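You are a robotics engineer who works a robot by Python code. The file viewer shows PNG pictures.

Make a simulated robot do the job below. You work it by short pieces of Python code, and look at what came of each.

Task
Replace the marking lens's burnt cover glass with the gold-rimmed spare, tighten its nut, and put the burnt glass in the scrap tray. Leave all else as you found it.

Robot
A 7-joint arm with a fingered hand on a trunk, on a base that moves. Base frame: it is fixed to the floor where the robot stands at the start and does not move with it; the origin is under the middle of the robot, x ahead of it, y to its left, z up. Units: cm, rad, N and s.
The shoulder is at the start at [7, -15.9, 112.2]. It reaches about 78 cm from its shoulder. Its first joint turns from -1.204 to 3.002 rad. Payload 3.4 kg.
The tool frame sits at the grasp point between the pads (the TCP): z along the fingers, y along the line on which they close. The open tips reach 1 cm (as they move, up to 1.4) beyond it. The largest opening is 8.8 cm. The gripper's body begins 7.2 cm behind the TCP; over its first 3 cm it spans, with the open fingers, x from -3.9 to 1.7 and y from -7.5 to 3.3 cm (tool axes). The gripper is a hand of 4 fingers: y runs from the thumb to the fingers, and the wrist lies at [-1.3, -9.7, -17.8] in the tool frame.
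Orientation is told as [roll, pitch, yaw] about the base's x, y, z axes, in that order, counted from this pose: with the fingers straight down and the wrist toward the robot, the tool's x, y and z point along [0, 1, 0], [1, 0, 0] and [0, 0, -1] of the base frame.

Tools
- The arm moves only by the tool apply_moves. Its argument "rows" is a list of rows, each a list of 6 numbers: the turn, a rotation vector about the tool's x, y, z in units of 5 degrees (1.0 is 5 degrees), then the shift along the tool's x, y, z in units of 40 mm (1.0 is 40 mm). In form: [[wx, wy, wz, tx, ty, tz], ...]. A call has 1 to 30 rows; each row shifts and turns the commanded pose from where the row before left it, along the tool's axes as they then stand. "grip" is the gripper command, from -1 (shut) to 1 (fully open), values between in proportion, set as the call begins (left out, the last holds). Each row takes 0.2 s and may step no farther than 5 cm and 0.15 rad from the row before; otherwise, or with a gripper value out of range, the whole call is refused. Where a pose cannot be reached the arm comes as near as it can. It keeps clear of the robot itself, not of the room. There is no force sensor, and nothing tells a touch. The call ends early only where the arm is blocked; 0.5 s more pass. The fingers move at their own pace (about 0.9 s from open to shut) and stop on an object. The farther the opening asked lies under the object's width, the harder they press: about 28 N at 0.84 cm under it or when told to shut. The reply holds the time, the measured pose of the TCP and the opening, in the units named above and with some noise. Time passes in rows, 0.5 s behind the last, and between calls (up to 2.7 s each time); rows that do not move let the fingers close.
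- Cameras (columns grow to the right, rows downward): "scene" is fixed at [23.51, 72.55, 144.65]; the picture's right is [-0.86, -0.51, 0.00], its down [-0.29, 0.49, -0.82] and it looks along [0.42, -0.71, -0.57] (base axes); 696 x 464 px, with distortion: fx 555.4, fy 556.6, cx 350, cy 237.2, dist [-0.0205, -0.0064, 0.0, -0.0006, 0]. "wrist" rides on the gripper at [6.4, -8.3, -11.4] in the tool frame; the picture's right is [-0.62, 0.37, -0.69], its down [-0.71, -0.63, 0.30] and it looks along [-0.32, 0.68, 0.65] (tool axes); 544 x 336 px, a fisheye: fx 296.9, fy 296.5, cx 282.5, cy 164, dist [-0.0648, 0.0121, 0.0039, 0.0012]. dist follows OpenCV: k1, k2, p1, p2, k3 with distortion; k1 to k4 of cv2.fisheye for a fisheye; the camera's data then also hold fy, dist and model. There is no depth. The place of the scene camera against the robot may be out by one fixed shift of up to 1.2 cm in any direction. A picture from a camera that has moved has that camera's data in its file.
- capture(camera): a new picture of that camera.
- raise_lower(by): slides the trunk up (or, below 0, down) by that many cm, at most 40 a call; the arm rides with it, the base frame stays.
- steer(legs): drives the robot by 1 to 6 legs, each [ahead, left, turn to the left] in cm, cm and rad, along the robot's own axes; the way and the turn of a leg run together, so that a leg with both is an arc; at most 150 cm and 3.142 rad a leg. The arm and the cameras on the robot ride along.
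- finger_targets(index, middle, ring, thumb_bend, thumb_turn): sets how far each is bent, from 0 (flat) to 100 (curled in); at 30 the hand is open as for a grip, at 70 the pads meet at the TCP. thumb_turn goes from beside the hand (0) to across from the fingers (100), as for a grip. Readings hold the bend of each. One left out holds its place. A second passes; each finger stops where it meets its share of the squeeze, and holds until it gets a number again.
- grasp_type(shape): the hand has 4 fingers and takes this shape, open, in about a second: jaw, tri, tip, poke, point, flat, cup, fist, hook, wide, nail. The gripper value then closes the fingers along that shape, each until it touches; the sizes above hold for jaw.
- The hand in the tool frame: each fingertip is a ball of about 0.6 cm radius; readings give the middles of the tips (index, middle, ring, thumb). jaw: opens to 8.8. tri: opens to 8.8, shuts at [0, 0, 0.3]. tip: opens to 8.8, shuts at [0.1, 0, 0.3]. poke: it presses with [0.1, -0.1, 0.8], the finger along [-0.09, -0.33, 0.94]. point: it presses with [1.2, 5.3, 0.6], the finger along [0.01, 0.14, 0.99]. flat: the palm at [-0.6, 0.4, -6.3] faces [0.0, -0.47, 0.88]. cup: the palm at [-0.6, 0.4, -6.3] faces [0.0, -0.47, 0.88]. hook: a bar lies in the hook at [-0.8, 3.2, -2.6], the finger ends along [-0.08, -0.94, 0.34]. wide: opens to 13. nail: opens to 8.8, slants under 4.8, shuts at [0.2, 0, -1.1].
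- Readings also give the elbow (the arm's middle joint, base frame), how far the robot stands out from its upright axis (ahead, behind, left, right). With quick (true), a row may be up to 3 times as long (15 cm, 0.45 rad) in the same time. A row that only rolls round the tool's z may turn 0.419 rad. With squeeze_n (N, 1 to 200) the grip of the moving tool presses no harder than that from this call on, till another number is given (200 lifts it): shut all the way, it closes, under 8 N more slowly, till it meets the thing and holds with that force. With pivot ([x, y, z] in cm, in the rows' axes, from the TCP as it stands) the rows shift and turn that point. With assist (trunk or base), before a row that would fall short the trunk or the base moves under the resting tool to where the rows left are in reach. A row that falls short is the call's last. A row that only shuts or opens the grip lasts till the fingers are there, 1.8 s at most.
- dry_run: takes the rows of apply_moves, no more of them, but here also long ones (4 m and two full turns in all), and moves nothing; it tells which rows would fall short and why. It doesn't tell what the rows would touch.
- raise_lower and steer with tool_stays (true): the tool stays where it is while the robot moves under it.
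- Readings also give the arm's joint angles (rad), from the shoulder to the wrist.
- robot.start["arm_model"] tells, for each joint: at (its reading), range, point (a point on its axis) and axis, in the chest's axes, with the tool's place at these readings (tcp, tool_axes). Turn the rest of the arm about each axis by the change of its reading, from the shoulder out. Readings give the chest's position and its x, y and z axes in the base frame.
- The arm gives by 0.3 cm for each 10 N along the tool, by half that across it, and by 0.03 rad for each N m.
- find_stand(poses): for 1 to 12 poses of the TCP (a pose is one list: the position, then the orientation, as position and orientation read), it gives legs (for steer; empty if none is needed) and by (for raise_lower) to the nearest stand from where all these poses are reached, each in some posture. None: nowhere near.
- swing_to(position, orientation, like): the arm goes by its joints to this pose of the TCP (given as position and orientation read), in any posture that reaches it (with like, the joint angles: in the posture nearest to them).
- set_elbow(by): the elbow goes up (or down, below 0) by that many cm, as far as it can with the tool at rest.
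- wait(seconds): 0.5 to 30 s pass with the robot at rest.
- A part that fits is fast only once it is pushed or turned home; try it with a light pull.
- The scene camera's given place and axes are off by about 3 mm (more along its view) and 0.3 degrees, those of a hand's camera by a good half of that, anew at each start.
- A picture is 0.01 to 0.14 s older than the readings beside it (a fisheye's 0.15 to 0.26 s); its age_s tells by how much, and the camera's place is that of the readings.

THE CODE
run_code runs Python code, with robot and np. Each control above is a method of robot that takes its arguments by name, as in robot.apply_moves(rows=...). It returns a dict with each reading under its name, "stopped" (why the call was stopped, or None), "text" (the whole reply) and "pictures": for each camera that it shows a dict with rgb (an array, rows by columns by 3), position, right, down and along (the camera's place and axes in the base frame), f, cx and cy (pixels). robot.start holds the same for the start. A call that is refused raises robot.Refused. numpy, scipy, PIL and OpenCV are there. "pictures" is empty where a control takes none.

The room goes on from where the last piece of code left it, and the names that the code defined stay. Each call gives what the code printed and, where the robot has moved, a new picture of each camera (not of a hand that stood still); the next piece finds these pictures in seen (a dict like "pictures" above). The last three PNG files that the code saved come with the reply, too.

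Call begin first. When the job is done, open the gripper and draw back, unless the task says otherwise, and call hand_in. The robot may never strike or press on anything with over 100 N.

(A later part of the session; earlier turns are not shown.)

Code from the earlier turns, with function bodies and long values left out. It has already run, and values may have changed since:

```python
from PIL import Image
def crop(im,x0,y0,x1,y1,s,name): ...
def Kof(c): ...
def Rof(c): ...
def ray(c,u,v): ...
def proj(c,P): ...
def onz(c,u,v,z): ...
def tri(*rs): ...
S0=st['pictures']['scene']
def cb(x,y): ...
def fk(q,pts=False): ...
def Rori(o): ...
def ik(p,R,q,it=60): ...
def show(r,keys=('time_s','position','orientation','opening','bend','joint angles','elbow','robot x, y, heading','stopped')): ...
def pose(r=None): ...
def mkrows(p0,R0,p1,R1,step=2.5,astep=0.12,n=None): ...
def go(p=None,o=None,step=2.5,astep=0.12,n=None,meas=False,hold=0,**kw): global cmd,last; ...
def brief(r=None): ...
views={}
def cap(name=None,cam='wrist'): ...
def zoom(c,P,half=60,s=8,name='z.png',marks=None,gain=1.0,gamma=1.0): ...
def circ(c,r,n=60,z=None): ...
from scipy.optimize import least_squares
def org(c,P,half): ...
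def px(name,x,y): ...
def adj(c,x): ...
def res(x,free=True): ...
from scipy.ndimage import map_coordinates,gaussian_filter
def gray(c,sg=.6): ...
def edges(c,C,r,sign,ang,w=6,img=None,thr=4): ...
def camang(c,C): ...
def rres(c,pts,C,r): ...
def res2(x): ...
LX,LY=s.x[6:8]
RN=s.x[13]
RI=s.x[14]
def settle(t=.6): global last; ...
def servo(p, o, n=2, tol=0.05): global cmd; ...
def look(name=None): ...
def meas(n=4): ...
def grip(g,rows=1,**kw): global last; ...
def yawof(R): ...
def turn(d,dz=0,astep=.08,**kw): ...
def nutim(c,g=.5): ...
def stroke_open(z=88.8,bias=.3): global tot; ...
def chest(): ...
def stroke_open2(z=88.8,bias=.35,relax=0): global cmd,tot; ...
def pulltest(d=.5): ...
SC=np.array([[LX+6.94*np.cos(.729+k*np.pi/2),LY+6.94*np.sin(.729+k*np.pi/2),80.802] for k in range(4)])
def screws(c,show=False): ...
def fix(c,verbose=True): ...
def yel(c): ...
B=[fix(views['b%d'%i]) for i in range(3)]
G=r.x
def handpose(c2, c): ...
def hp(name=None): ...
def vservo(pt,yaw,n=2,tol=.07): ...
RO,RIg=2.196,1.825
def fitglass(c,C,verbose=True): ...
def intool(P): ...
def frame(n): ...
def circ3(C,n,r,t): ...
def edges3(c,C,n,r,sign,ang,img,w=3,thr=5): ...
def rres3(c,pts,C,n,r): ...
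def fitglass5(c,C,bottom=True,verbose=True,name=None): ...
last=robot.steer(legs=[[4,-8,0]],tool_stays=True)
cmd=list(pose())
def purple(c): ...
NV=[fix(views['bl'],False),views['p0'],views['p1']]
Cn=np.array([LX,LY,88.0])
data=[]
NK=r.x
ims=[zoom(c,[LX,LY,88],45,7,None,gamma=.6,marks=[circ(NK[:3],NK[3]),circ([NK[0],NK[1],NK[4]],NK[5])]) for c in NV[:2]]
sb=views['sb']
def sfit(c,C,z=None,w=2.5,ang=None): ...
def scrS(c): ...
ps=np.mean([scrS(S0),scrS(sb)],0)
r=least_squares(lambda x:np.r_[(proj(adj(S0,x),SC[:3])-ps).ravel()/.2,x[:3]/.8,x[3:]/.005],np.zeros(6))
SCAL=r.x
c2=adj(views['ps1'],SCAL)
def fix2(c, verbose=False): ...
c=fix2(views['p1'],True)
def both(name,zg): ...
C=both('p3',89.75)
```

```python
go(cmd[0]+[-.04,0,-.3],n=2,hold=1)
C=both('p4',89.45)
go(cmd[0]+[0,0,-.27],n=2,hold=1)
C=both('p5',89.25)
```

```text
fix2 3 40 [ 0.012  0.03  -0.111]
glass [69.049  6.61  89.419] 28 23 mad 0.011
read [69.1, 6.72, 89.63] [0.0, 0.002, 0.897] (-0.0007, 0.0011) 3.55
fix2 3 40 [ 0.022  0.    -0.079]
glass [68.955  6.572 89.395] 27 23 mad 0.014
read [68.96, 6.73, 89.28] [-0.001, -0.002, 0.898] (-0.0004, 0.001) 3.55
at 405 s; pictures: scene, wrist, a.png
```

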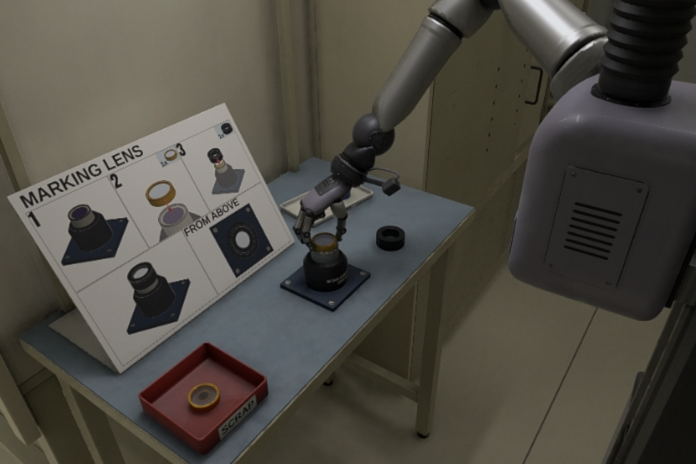

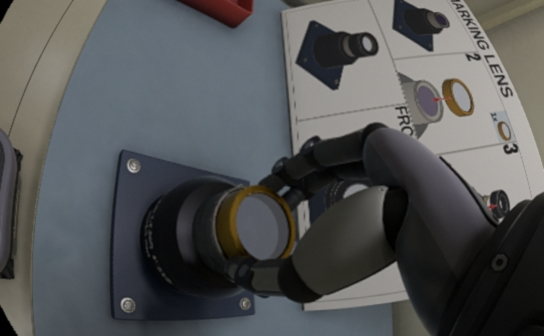

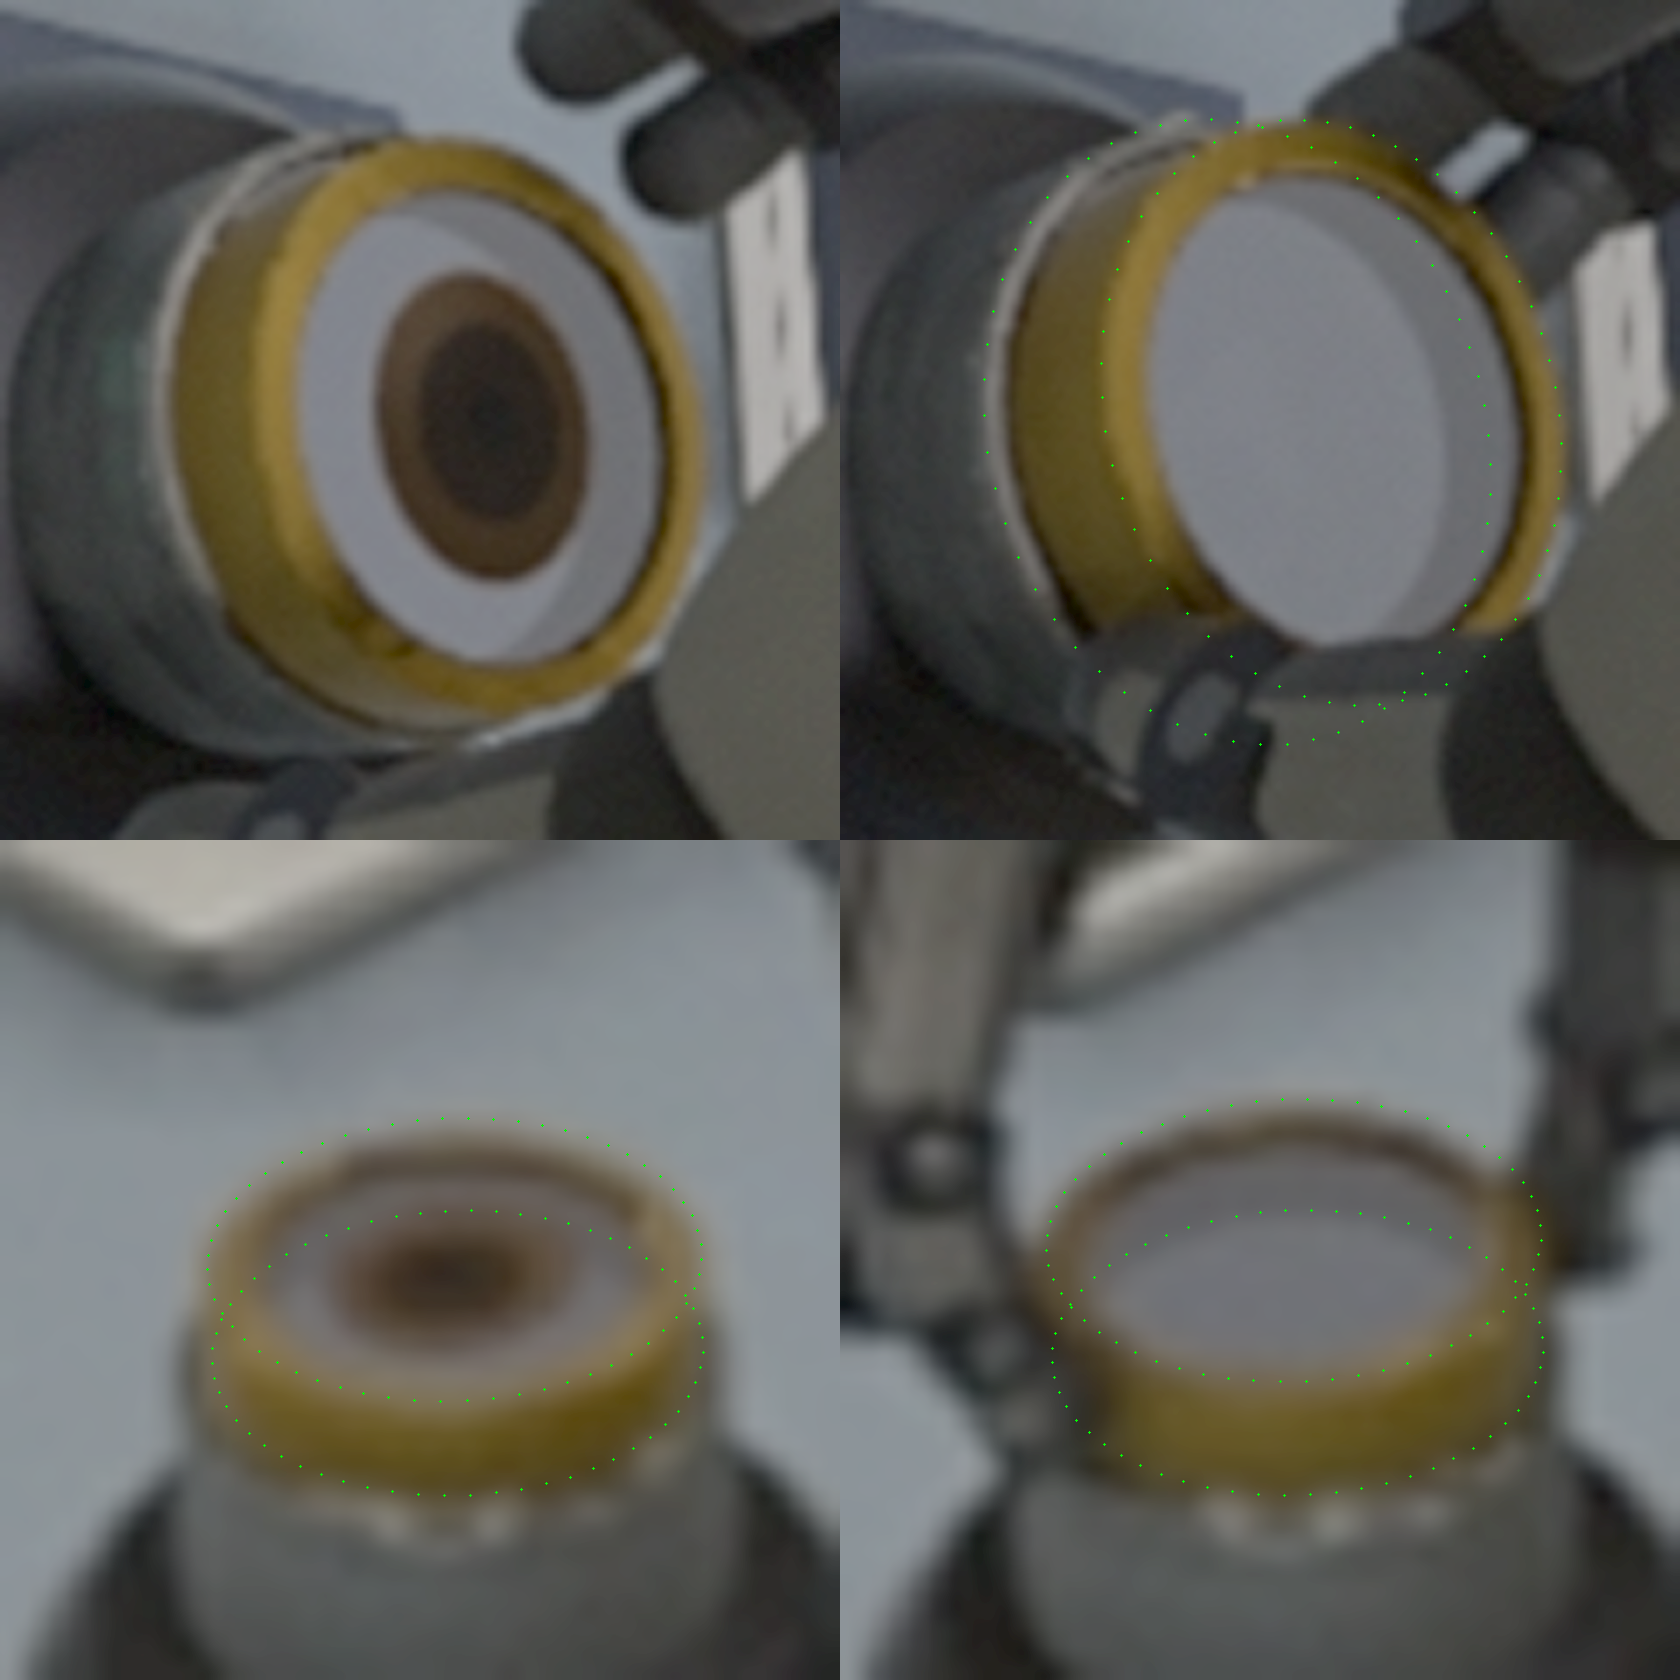

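```python
go(cmd[0]+[0,0,-.1],n=1,hold=1)
C=both('p6',89.25)
grip(0.2,rows=4);grip(0.5,rows=2)
C=both('p7',89.25)
```

```text
fix2 3 40 [ 0.029 -0.025 -0.052]
glass [68.884  6.558 89.465] 26 23 mad 0.015
read [68.94, 6.73, 89.26] [-0.002, -0.004, 0.894] (-0.0004, 0.0009) 3.55
grip 0.2 open 5.38 [45.0, 46.0, 95.0, 46.0, 99.0] [[0.73, 3.32, 0.35], [-0.78, 3.31, 0.36], [-2.07, -0.62, -4.72], [0.02, -3.36, 0.19]] [69.09, 6.79, 89.23] [0.0, 0.0, 0.897] 
grip 0.5 open 6.65 [40.0, 40.0, 95.0, 40.0, 99.0] [[0.69, 3.75, 0.38], [-0.84, 3.82, 0.4], [-2.07, -0.62, -4.72], [0.06, -3.93, 0.24]] [69.09, 6.79, 89.23] [-0.002, 0.002, 0.895] 
fix2 2 38 [-0.015  0.001 -0.134]
glass [68.877  6.538 89.258] 30 30 mad 0.011
read [69.09, 6.79, 89.23] [-0.002, 0.002, 0.895] (-0.0007, 0.0011) 6.65
at 409 s; pictures: scene, wrist, a.png
```

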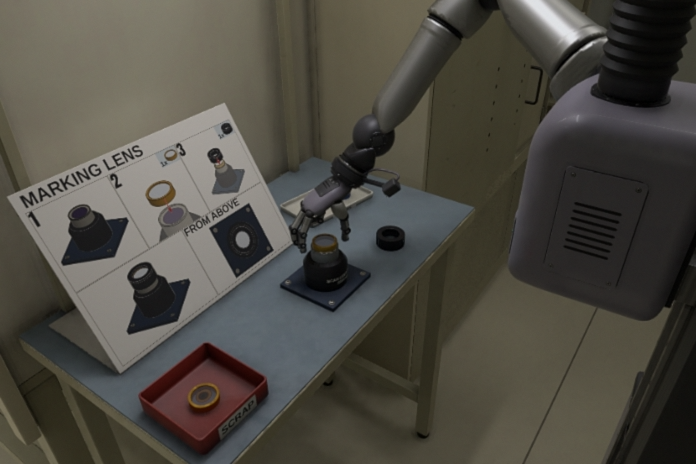

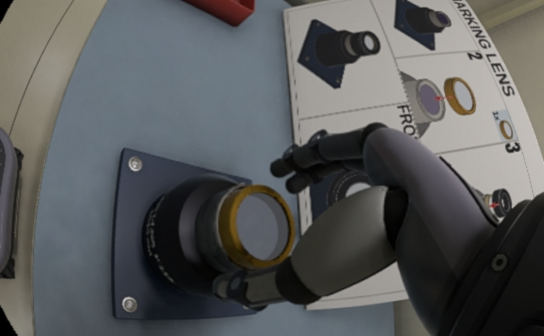

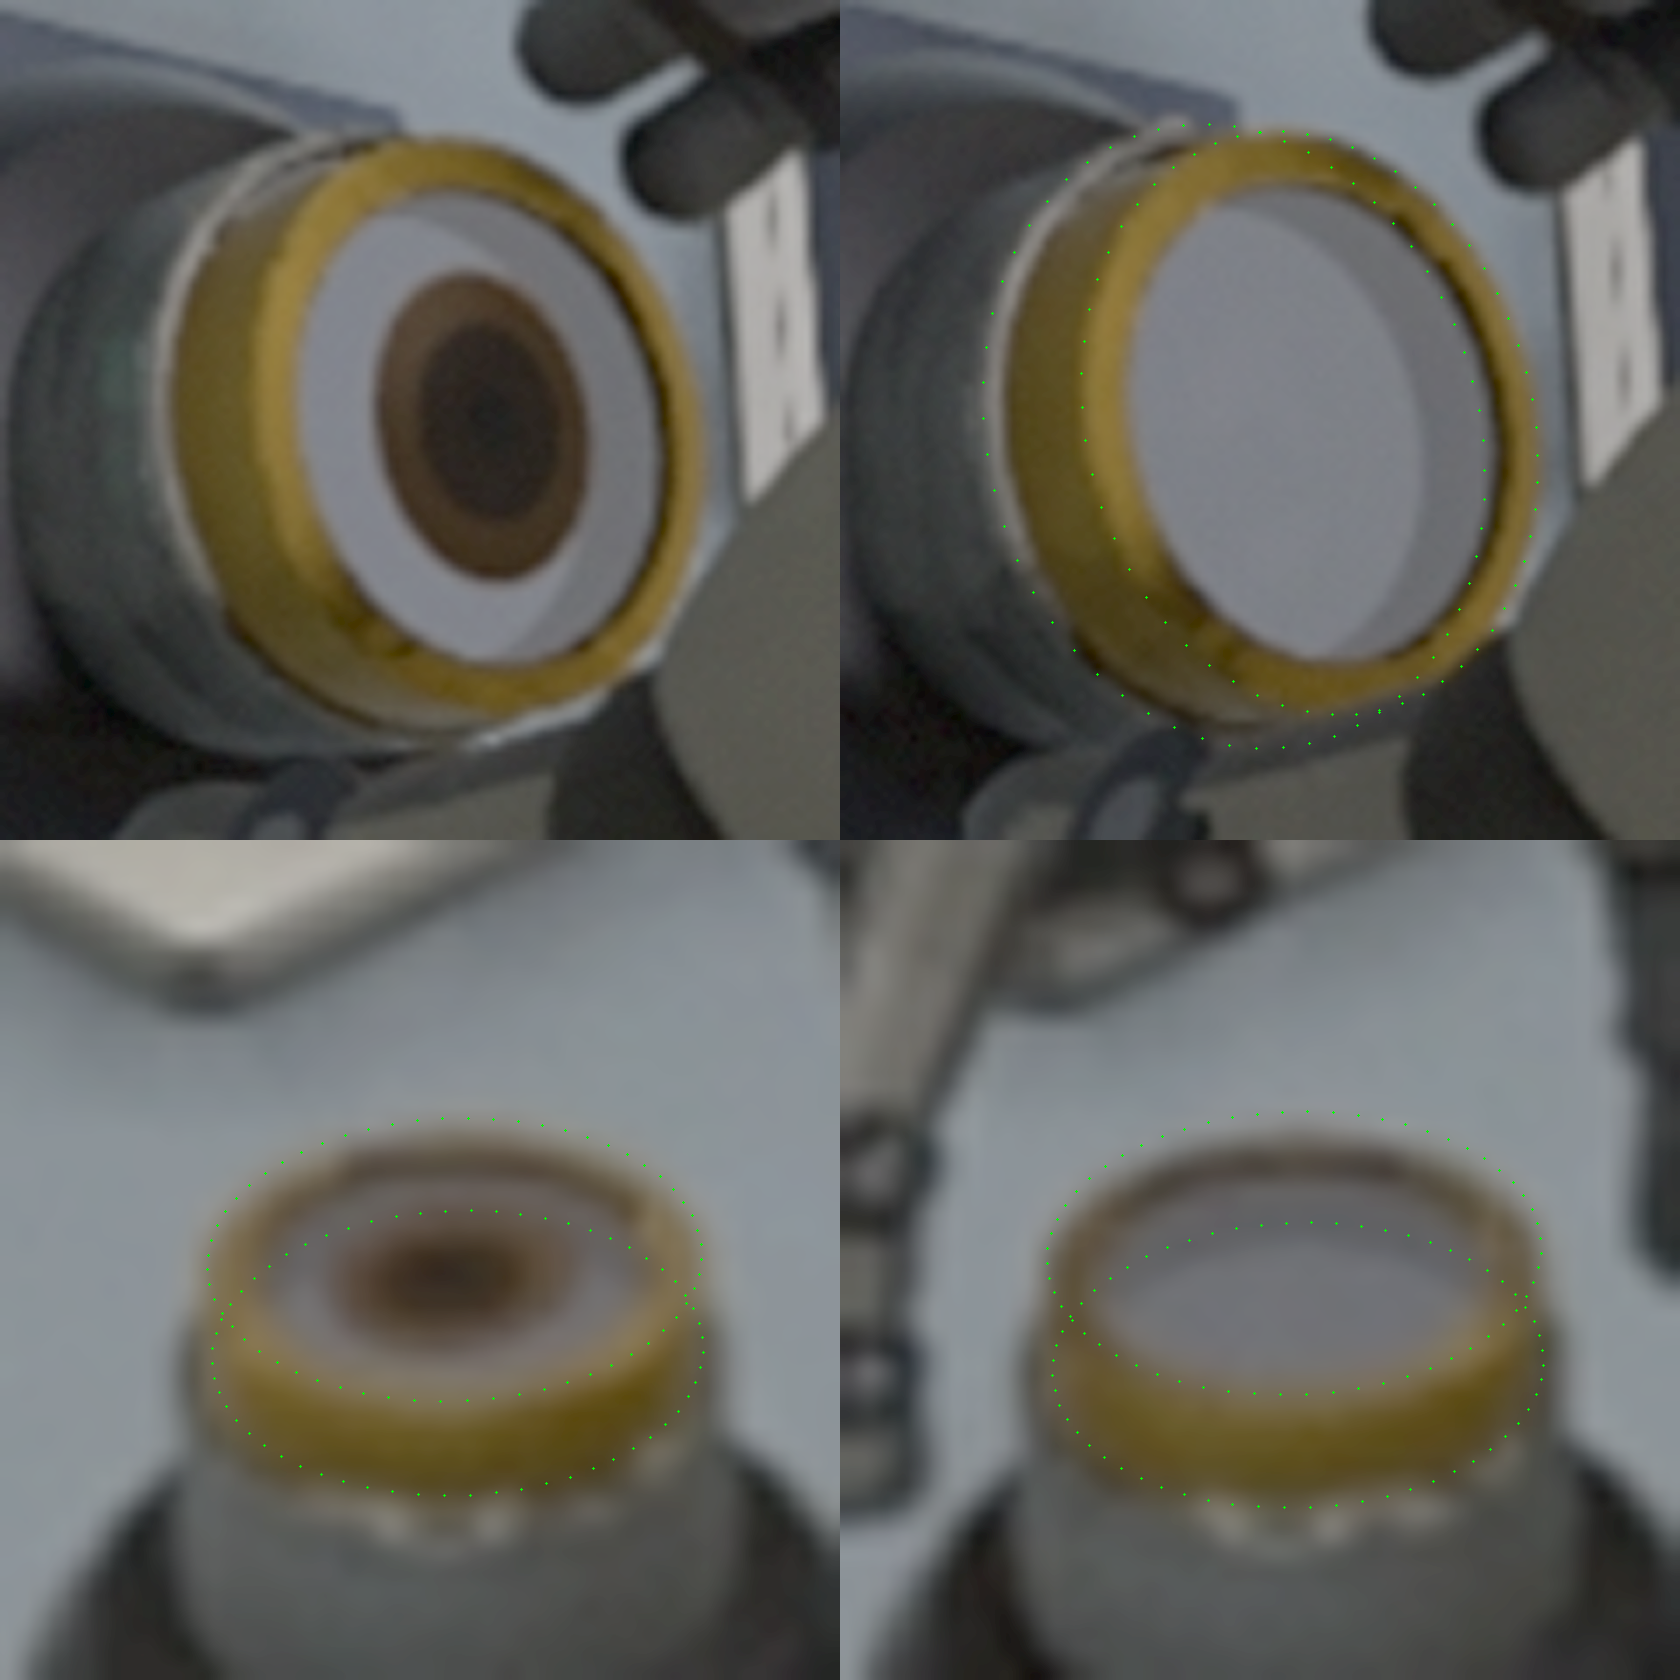

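```python
go([LX,LY,94],0.9,step=1)
ims=[];ref=[]
for i,y in ((1,1.9),(2,0.1)):
    go([LX,LY,94],y,astep=.12,hold=1);c=fix(look(),False);views['q%d'%i]=c;C=fitglass(c,[LX,LY,89.2]);fitglass(B[i],[LX,LY,89.2]);brief()
    ims.append(zoom(c,[LX,LY,88.5],45,7,None,gamma=.6));ref.append(zoom(B[i],[LX,LY,88.5],45,7,None,gamma=.6))
Image.fromarray(np.vstack([np.hstack(ref),np.hstack(ims)])).save('a.png')
go([65,-11,95],0.9,grip=.9);brief()
last=robot.steer(legs=[[-4,8,0]],tool_stays=True);brief();print(last['robot x, y, heading'],last['trunk travel left (down, up)']);cmd=list(pose())
```

```text
glass [68.855  6.648 89.144] 30 30 mad 0.002
glass [68.861  6.507 89.198] 30 30 mad 0.002
t 413.6 p [68.9, 6.6, 94.0] o [0.0, 0.001, 1.894] open 6.66 bend [40.0, 40.0, 95.0, 40.0, 99.0] q [1.789, 0.784, 1.023, 1.562, -0.696, -1.037, -1.515] 
glass [68.913  6.538 89.122] 30 30 mad 0.002
glass [68.889  6.5   89.14 ] 30 30 mad 0.003
t 418.1 p [68.91, 6.57, 93.97] o [-0.007, 0.0, 0.098] open 6.66 bend [40.0, 40.0, 95.0, 40.0, 99.0] q [2.477, -0.227, 0.038, 2.187, -0.194, 0.379, 0.328] 
t 420.2 p [65.08, -10.9, 95.16] o [-0.008, -0.002, 0.897] open 8.4 bend [31.0, 32.0, 95.0, 24.0, 98.0] q [2.826, 1.447, 0.038, 1.946, -1.122, -0.728, -0.752] 
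t 423.0 p [65.16, -11.02, 95.07] o [-0.008, 0.0, 0.897] open 8.4 bend [31.0, 32.0, 95.0, 24.0, 98.0] q [2.426, 1.319, 0.337, 1.559, -0.723, -0.817, -1.182] 
[17.69, 24.02, 0.003] [-81.4, 2.6]
at 423 s; pictures: scene, wrist, a.png
```

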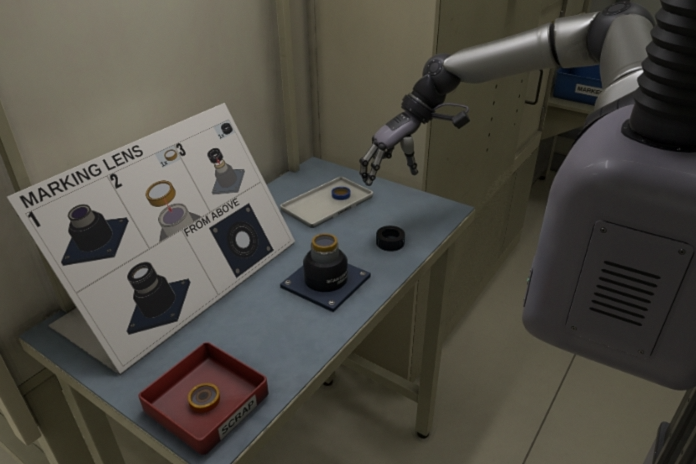

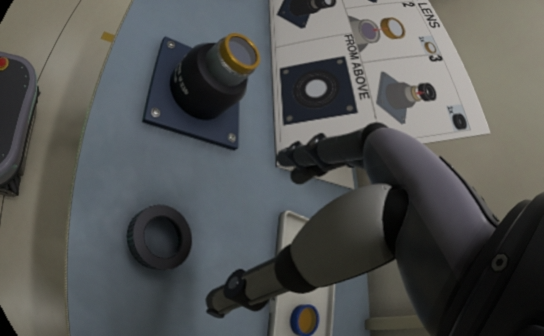

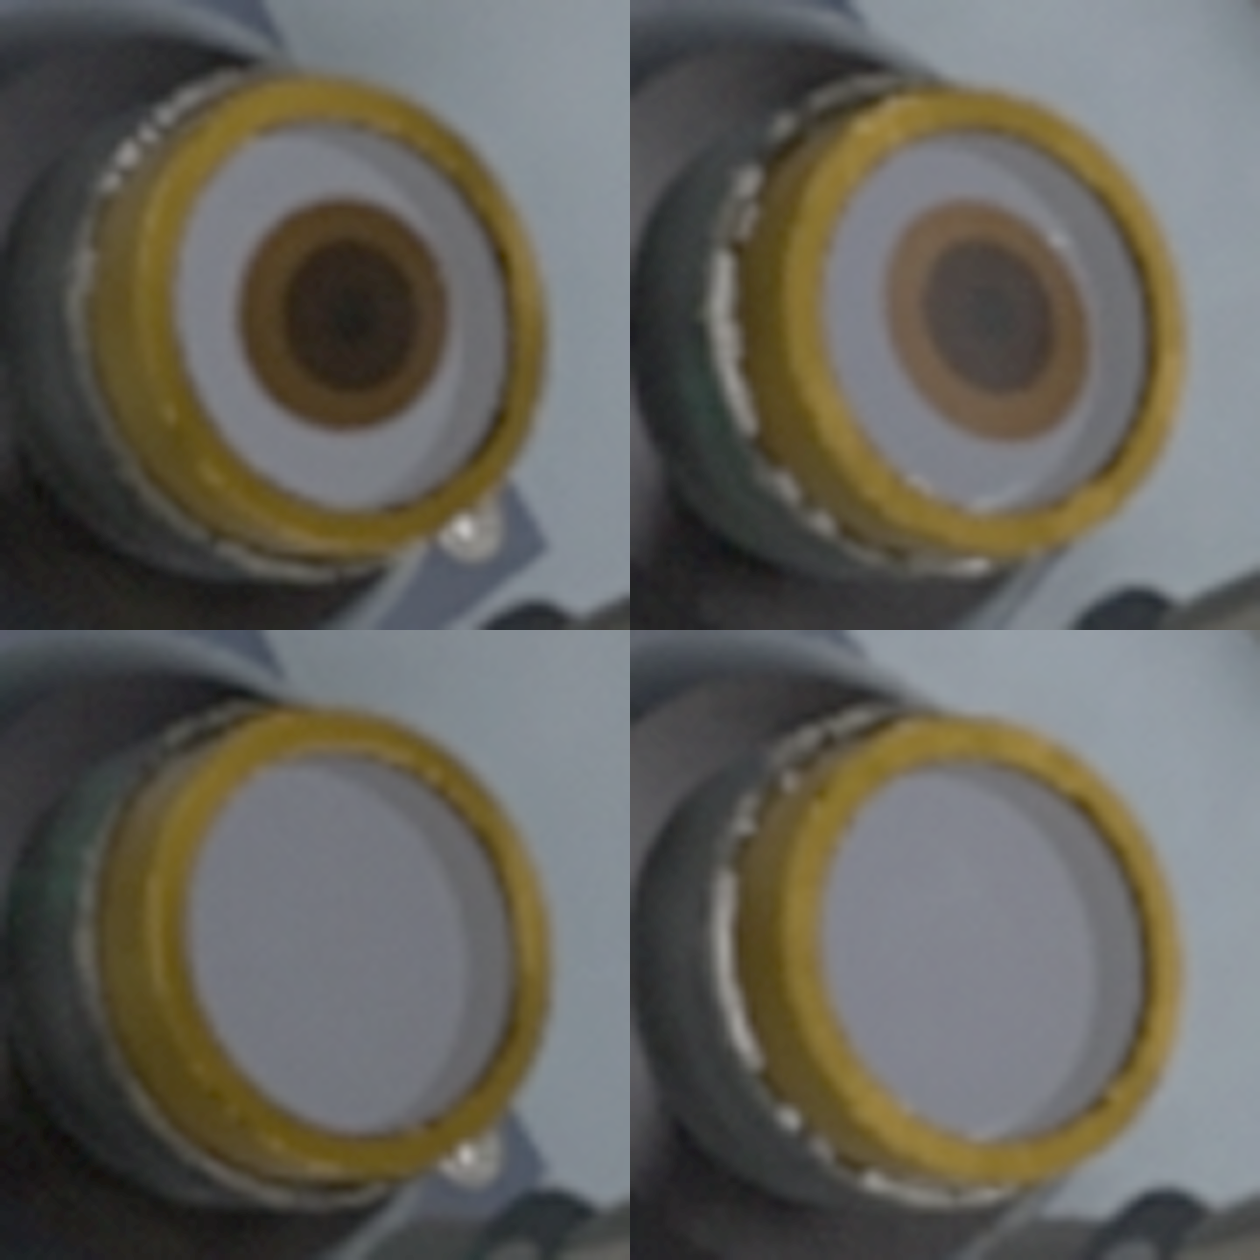

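```python
def fitnut(c,C,verbose=True,inner=True,w0=6):
    C=np.array(C,float);g=gray(c)
    for it in range(3):
        a=camang(c,C);w=w0 if it==0 else 3
        e1=edges(c,C,RN,1,a+np.pi+np.linspace(-1.3,1.3,40),img=g,w=w,thr=4)
        e2=edges(c,C,RI,-1,a+np.linspace(-1.0,1.0,30),img=g,w=w,thr=3) if inner else []
        e3=edges(c,C-[0,0,HN],RN,1,a+np.linspace(-1.2,1.2,30),img=g,w=w,thr=4)
        r=least_squares(lambda x:np.r_[rres(c,e1,x,RN),rres(c,e2,x,RI),rres(c,e3,x-[0,0,HN],RN)*.5,(x-C)*.02],C,loss='cauchy',f_scale=.03);C=r.x
    if verbose:print('nut',C,len(e1),len(e2),len(e3),'mad',np.median(abs(r.fun)).round(3))
    return C
HN=2.3
c=look();C=fitnut(c,[65,-10.85,82.3])
go([C[0],C[1],86],0.9,step=1.5);c=look();C=fitnut(c,C);print(intool(C))
i1=zoom(c,C,70,6,None,gamma=.6,marks=[circ(C,RN),circ(C,RI),circ(C-[0,0,HN],RN)])
p,R=pose();go(cmd[0]+(C-p)*[1,1,0]+[0,0,81.35-p[2]],step=1,hold=1);c=look();C=fitnut(c,C);print(intool(C));brief()
i2=zoom(c,C,70,6,None,gamma=.6,marks=[circ(C,RN),circ(C,RI),circ(C-[0,0,HN],RN)])
Image.fromarray(np.hstack([i1,i2])).save('a.png')
```

```text
nut [ 64.495 -10.533  81.824] 40 24 30 mad 0.003
nut [ 64.522 -10.624  82.214] 39 3 30 mad 0.003
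[-0.138  0.031  3.747]
nut [ 64.417 -10.658  82.177] 19 0 21 mad 0.006
[ 0.092 -0.175 -0.897]
t 428.1 p [64.6, -10.58, 81.28] o [-0.002, 0.0, 0.896] open 8.4 bend [31.0, 32.0, 95.0, 24.0, 98.0] q [1.728, 1.182, 0.625, 1.361, -0.305, -0.579, -1.641]
at 428 s; pictures: scene, wrist, a.png
```

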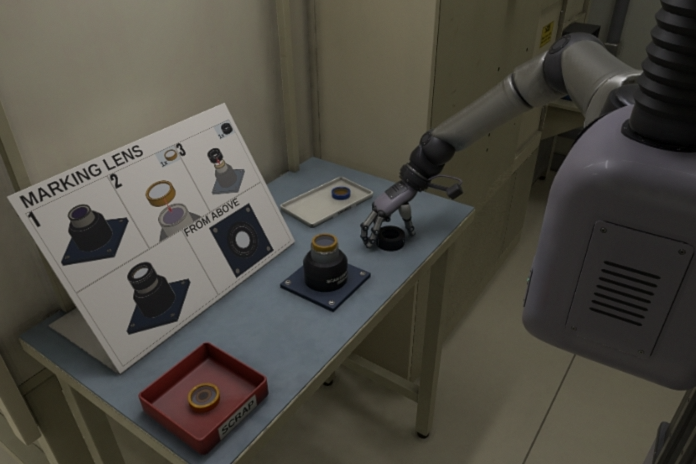

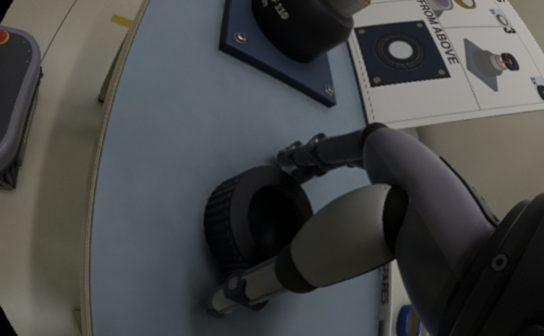

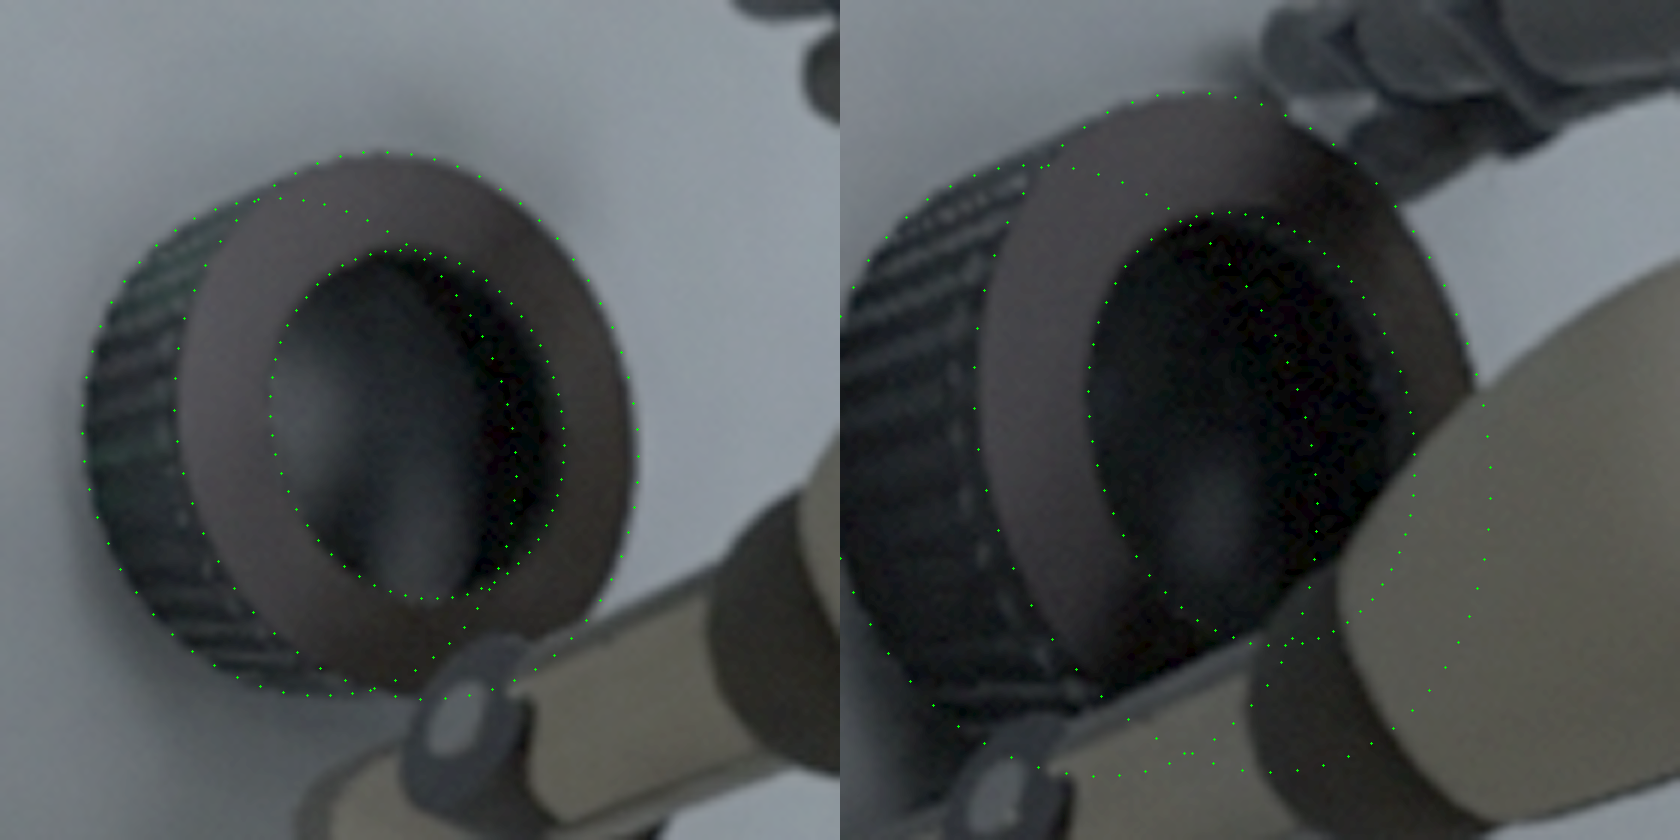

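```python
p,R=pose();go(cmd[0]+R@np.array([.05,-.15,-.05]),hold=1)
grip(0.55,rows=2);grip(-1,rows=8,squeeze_n=20)
go(cmd[0]+[0,0,1.5],step=.5);go(cmd[0]+[0,0,6],step=1.5)
c=look('nh');C=fitnut(c,pose()[0]+[0,0,.9]);print(intool(C));brief();print(last['fingertips'])
i2=zoom(c,(255,215),70,6,None,gamma=.6,marks=[circ(C,RN),circ(C,RI),circ(C-[0,0,HN],RN)])
i1=zoom(views['h1'],(255,215),70,6,None,gamma=.6)
Image.fromarray(np.hstack([i1,i2])).save('a.png')
zoom(adj(cap(cam='scene'),SCAL),C,30,12,'b.png',gamma=.6,marks=[circ(C,RN),circ(C-[0,0,HN],RN)])
```

```text
grip 0.55 open 6.6 [42.0, 42.0, 97.0, 39.0, 99.0] [[0.72, 3.68, 0.35], [-0.79, 3.72, 0.31], [-2.04, -0.66, -4.73], [-0.02, -3.43, 0.43]] [64.21, -10.6, 81.38] [-0.002, 0.0, 0.896] 
grip -1 open 4.62 [48.0, 48.0, 100.0, 50.0, 100.0] [[0.77, 2.99, 0.27], [-0.73, 3.08, 0.28], [-2.11, -0.58, -5.38], [0.02, -3.22, 0.32]] [64.22, -10.59, 81.39] [-0.002, 0.0, 0.896] 
nut [ 64.207 -10.674  89.846] 12 30 22 mad 0.014
[ 0.117 -0.162 -0.756]
t 435.9 p [64.4, -10.62, 89.09] o [-0.001, 0.0, 0.9] open 4.54 bend [47.0, 48.0, 100.0, 51.0, 98.0] q [2.173, 1.283, 0.4, 1.524, -0.576, -0.677, -1.356] 
[[0.77, 2.99, 0.27], [-0.66, 3.01, 0.36], [-2.06, -0.41, -5.48], [0.18, -3.15, 0.31]]
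b.png origin 362 170 scale 12
at 436 s; pictures: scene, wrist, a.png, b.png
```

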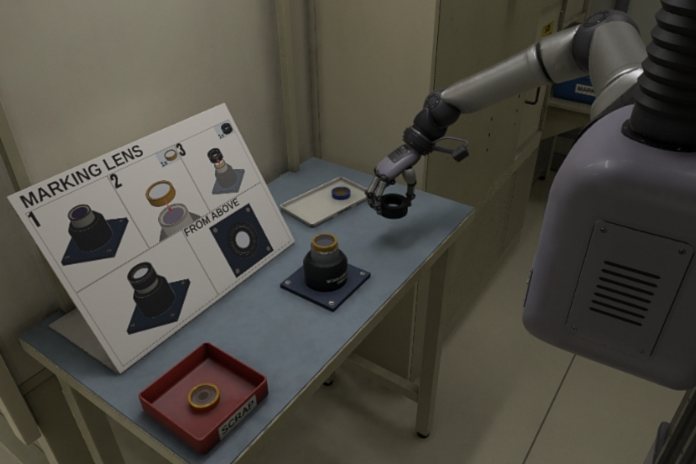

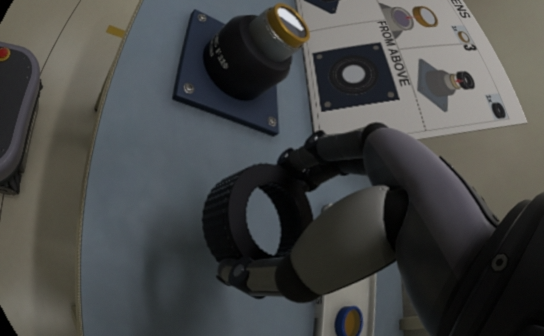

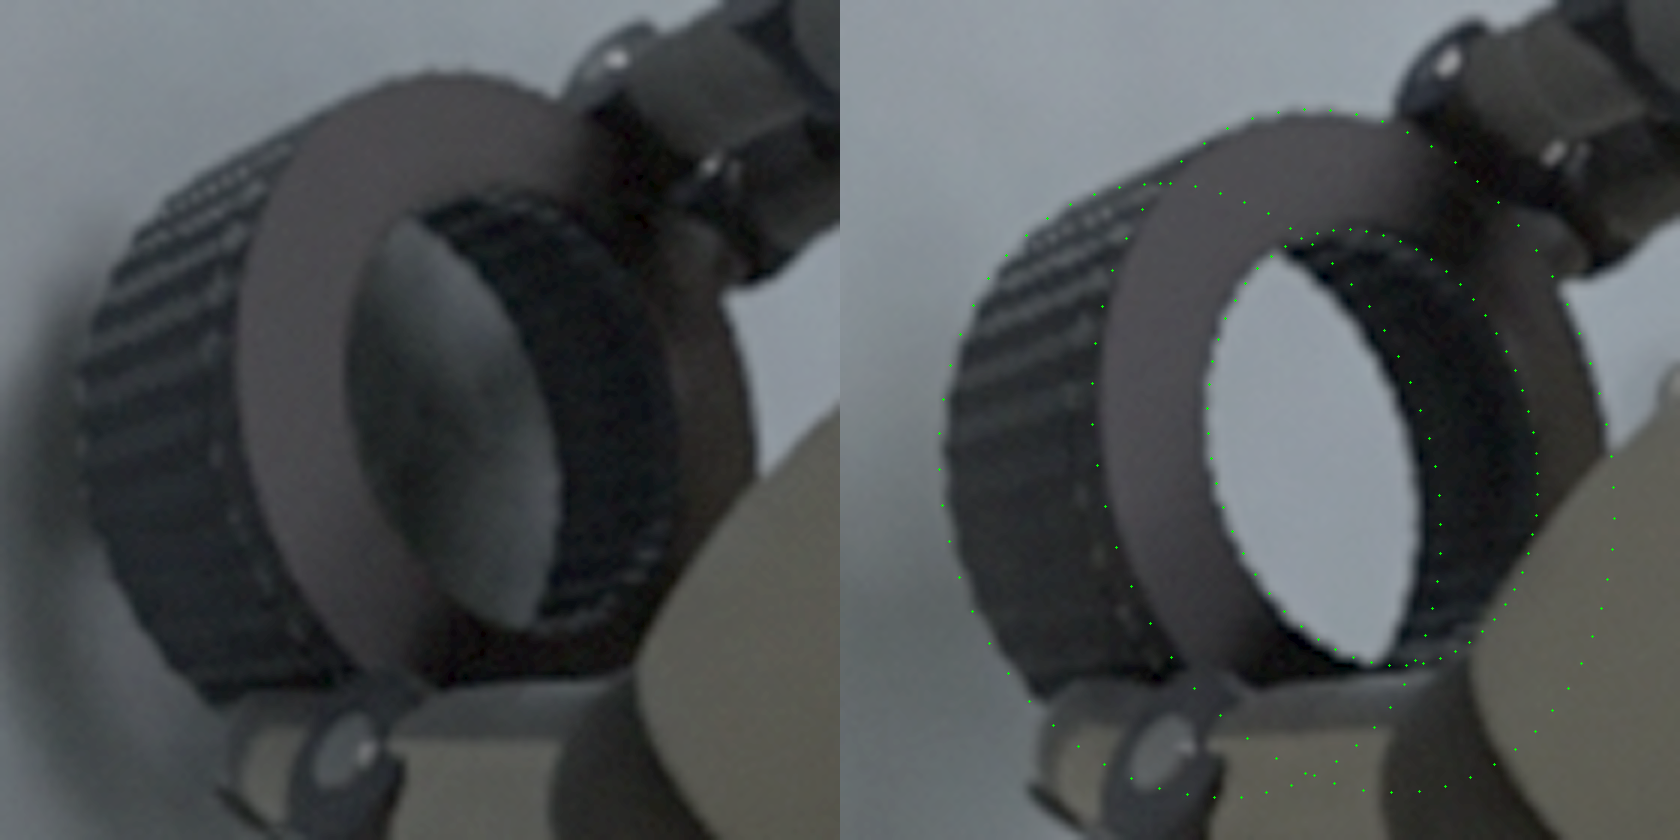

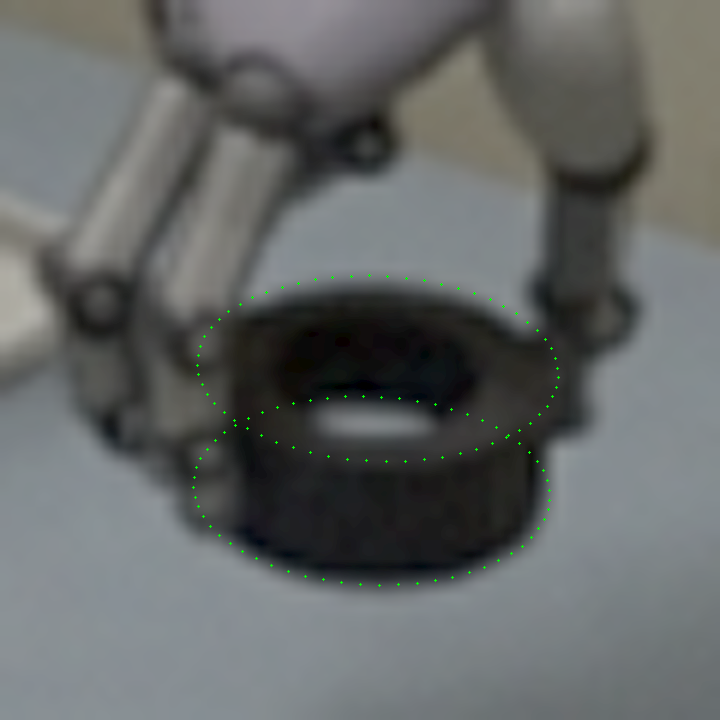

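```python
go([65,-10,95],0.9,step=2);go([68.97+.18,6.586+.06,94],0.9,step=2);brief()
def nutview(name,zt,w0=6):
    c=fix2(look(),True);views[name]=c;C=fitnut(c,[68.97,6.59,zt],w0=w0);s=adj(cap(cam='scene'),SCAL);views[name+'s']=s;print('read',last['position'],last['orientation'],chest(),last['opening'],last['fingertips'])
    A=np.array([68.90,6.45,0])
    Image.fromarray(np.hstack([zoom(c,[LX,LY,C[2]-1.8],70,6,None,gamma=.6,marks=[circ(C,RN),circ(C,RI),circ(C-[0,0,HN],RN),circ([NK[0],NK[1],NK[4]],NK[5])]),
      zoom(s,[LX,LY,C[2]-1.8],28,15,None,gamma=.5,marks=[circ(A,2.82,z=C[2]),circ(A,2.82,z=C[2]-HN),circ(A,2.44,z=88.2)])])).save('a.png');return C
C=nutview('m0',94.75)
go(cmd[0]+np.array([68.97,6.586,92.1])-C,step=.7,hold=1)
C=nutview('m1',92.1)
```

```text
t 439.5 p [69.0, 6.65, 94.05] o [-0.003, 0.001, 0.898] open 4.5 bend [48.0, 48.0, 100.0, 51.0, 99.0] q [2.208, 0.862, 0.443, 1.768, -0.637, -0.367, -0.827] 
fix2 3 34 [0.112 0.028 0.119]
nut [69.137  6.698 95.093] 11 30 21 mad 0.012
read [69.0, 6.67, 94.08] [-0.002, 0.0, 0.897] (-0.0007, 0.0015) 4.5 [[0.73, 3.05, 0.3], [-0.76, 3.02, 0.26], [-2.06, -0.41, -5.48], [0.04, -3.12, 0.34]]
fix2 3 18 [ 0.126 -0.004  0.137]
nut [68.914  6.55  92.037] 12 28 16 mad 0.014
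read [68.89, 6.71, 91.02] [-0.002, 0.0, 0.897] (-0.0007, 0.0014) 4.47 [[0.73, 3.05, 0.3], [-0.76, 3.02, 0.26], [-2.06, -0.41, -5.48], [-0.07, -3.3, 0.21]]
at 442 s; pictures: scene, wrist, a.png
```

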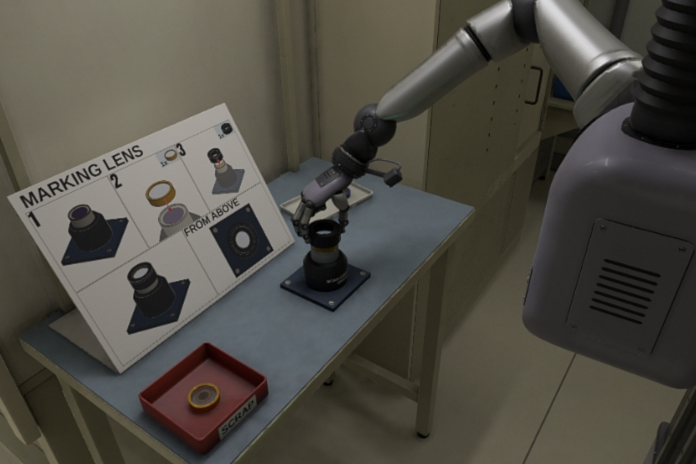

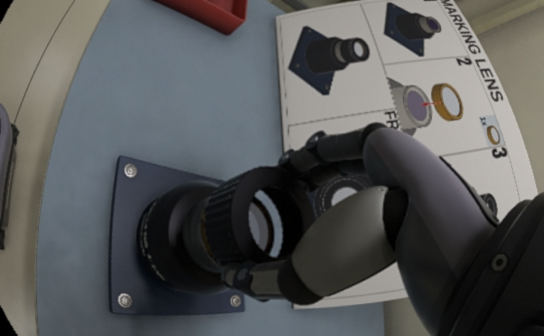

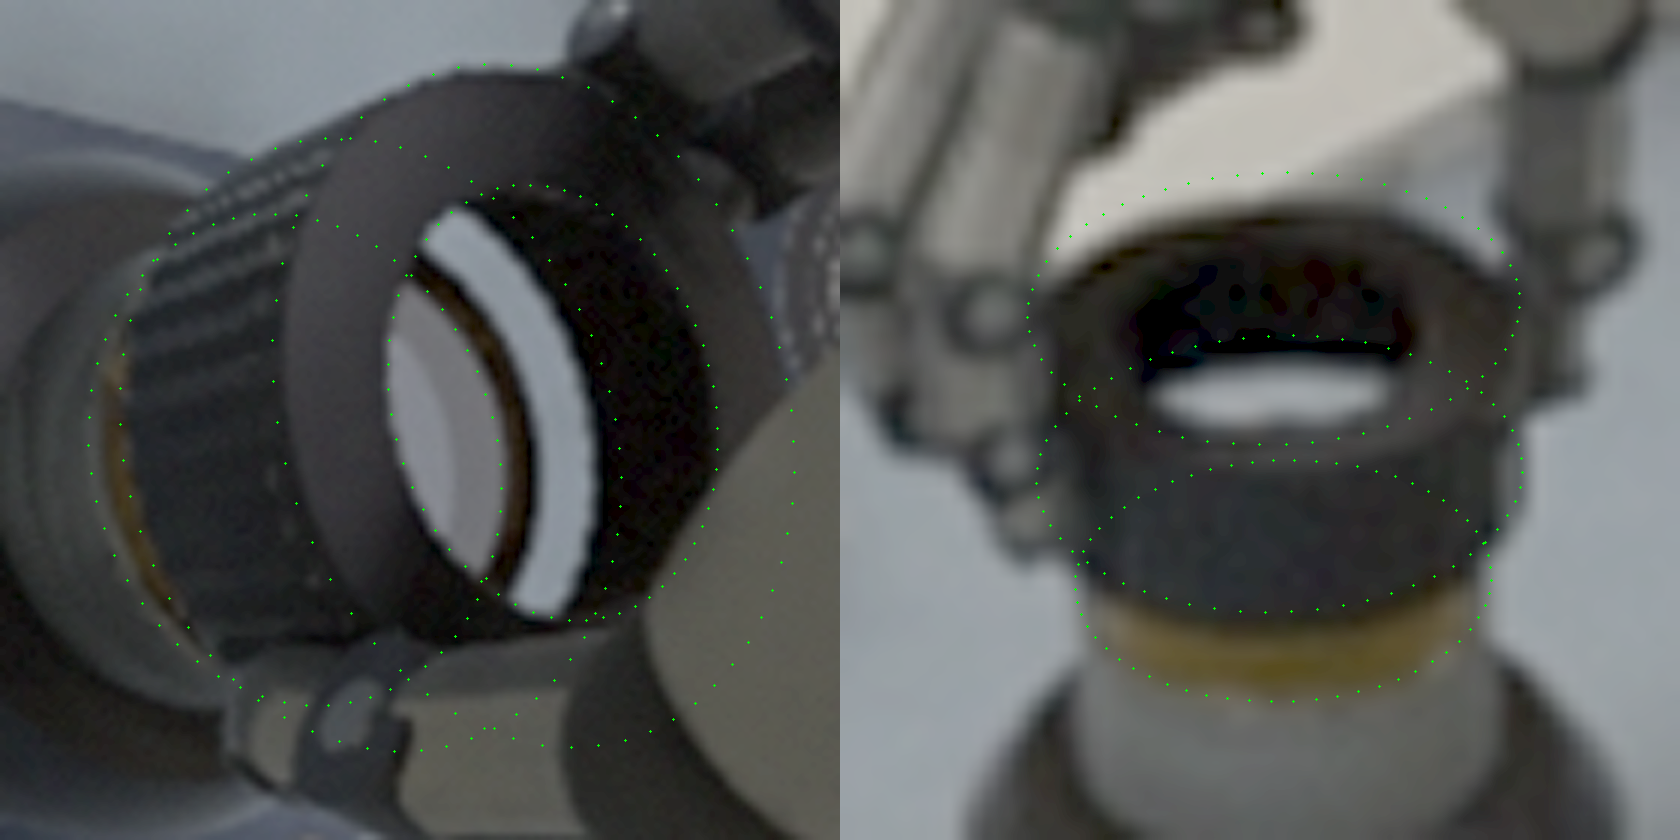

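```python
def nutview(name,zt,w0=4):
    c=fix(look(),False);views[name]=c;C=fitnut(c,[68.9,6.57,zt],w0=w0);s=adj(cap(cam='scene'),SCAL);views[name+'s']=s;print('read',last['position'],last['orientation'],chest(),last['opening'],last['fingertips'])
    A=np.array([68.90,6.45,0]);z=last['position'][2]+.76
    Image.fromarray(np.hstack([zoom(c,[LX,LY,C[2]-1.8],70,6,None,gamma=.6,marks=[circ(C,RN),circ(C,RI),circ(C-[0,0,HN],RN),circ([LX,LY,86.1],2.45)]),
      zoom(s,[LX,LY,89],28,15,None,gamma=.5,marks=[circ(A,2.75,z=z),circ(A,2.75,z=z-HN),circ(A,2.44,z=86.1)])])).save('a.png');return C
go(cmd[0]+[0,0,-1.0],step=.2,hold=1)
C=nutview('m2',90.8)
```

```text
nut [68.902  6.531 90.954] 11 29 14 mad 0.015
read [68.84, 6.62, 90.04] [-0.002, 0.0, 0.897] (-0.0007, 0.0014) 4.48 [[0.73, 3.05, 0.3], [-0.76, 3.02, 0.26], [-2.06, -0.41, -5.48], [0.01, -3.2, 0.29]]
at 444 s; pictures: scene, wrist, a.png
```

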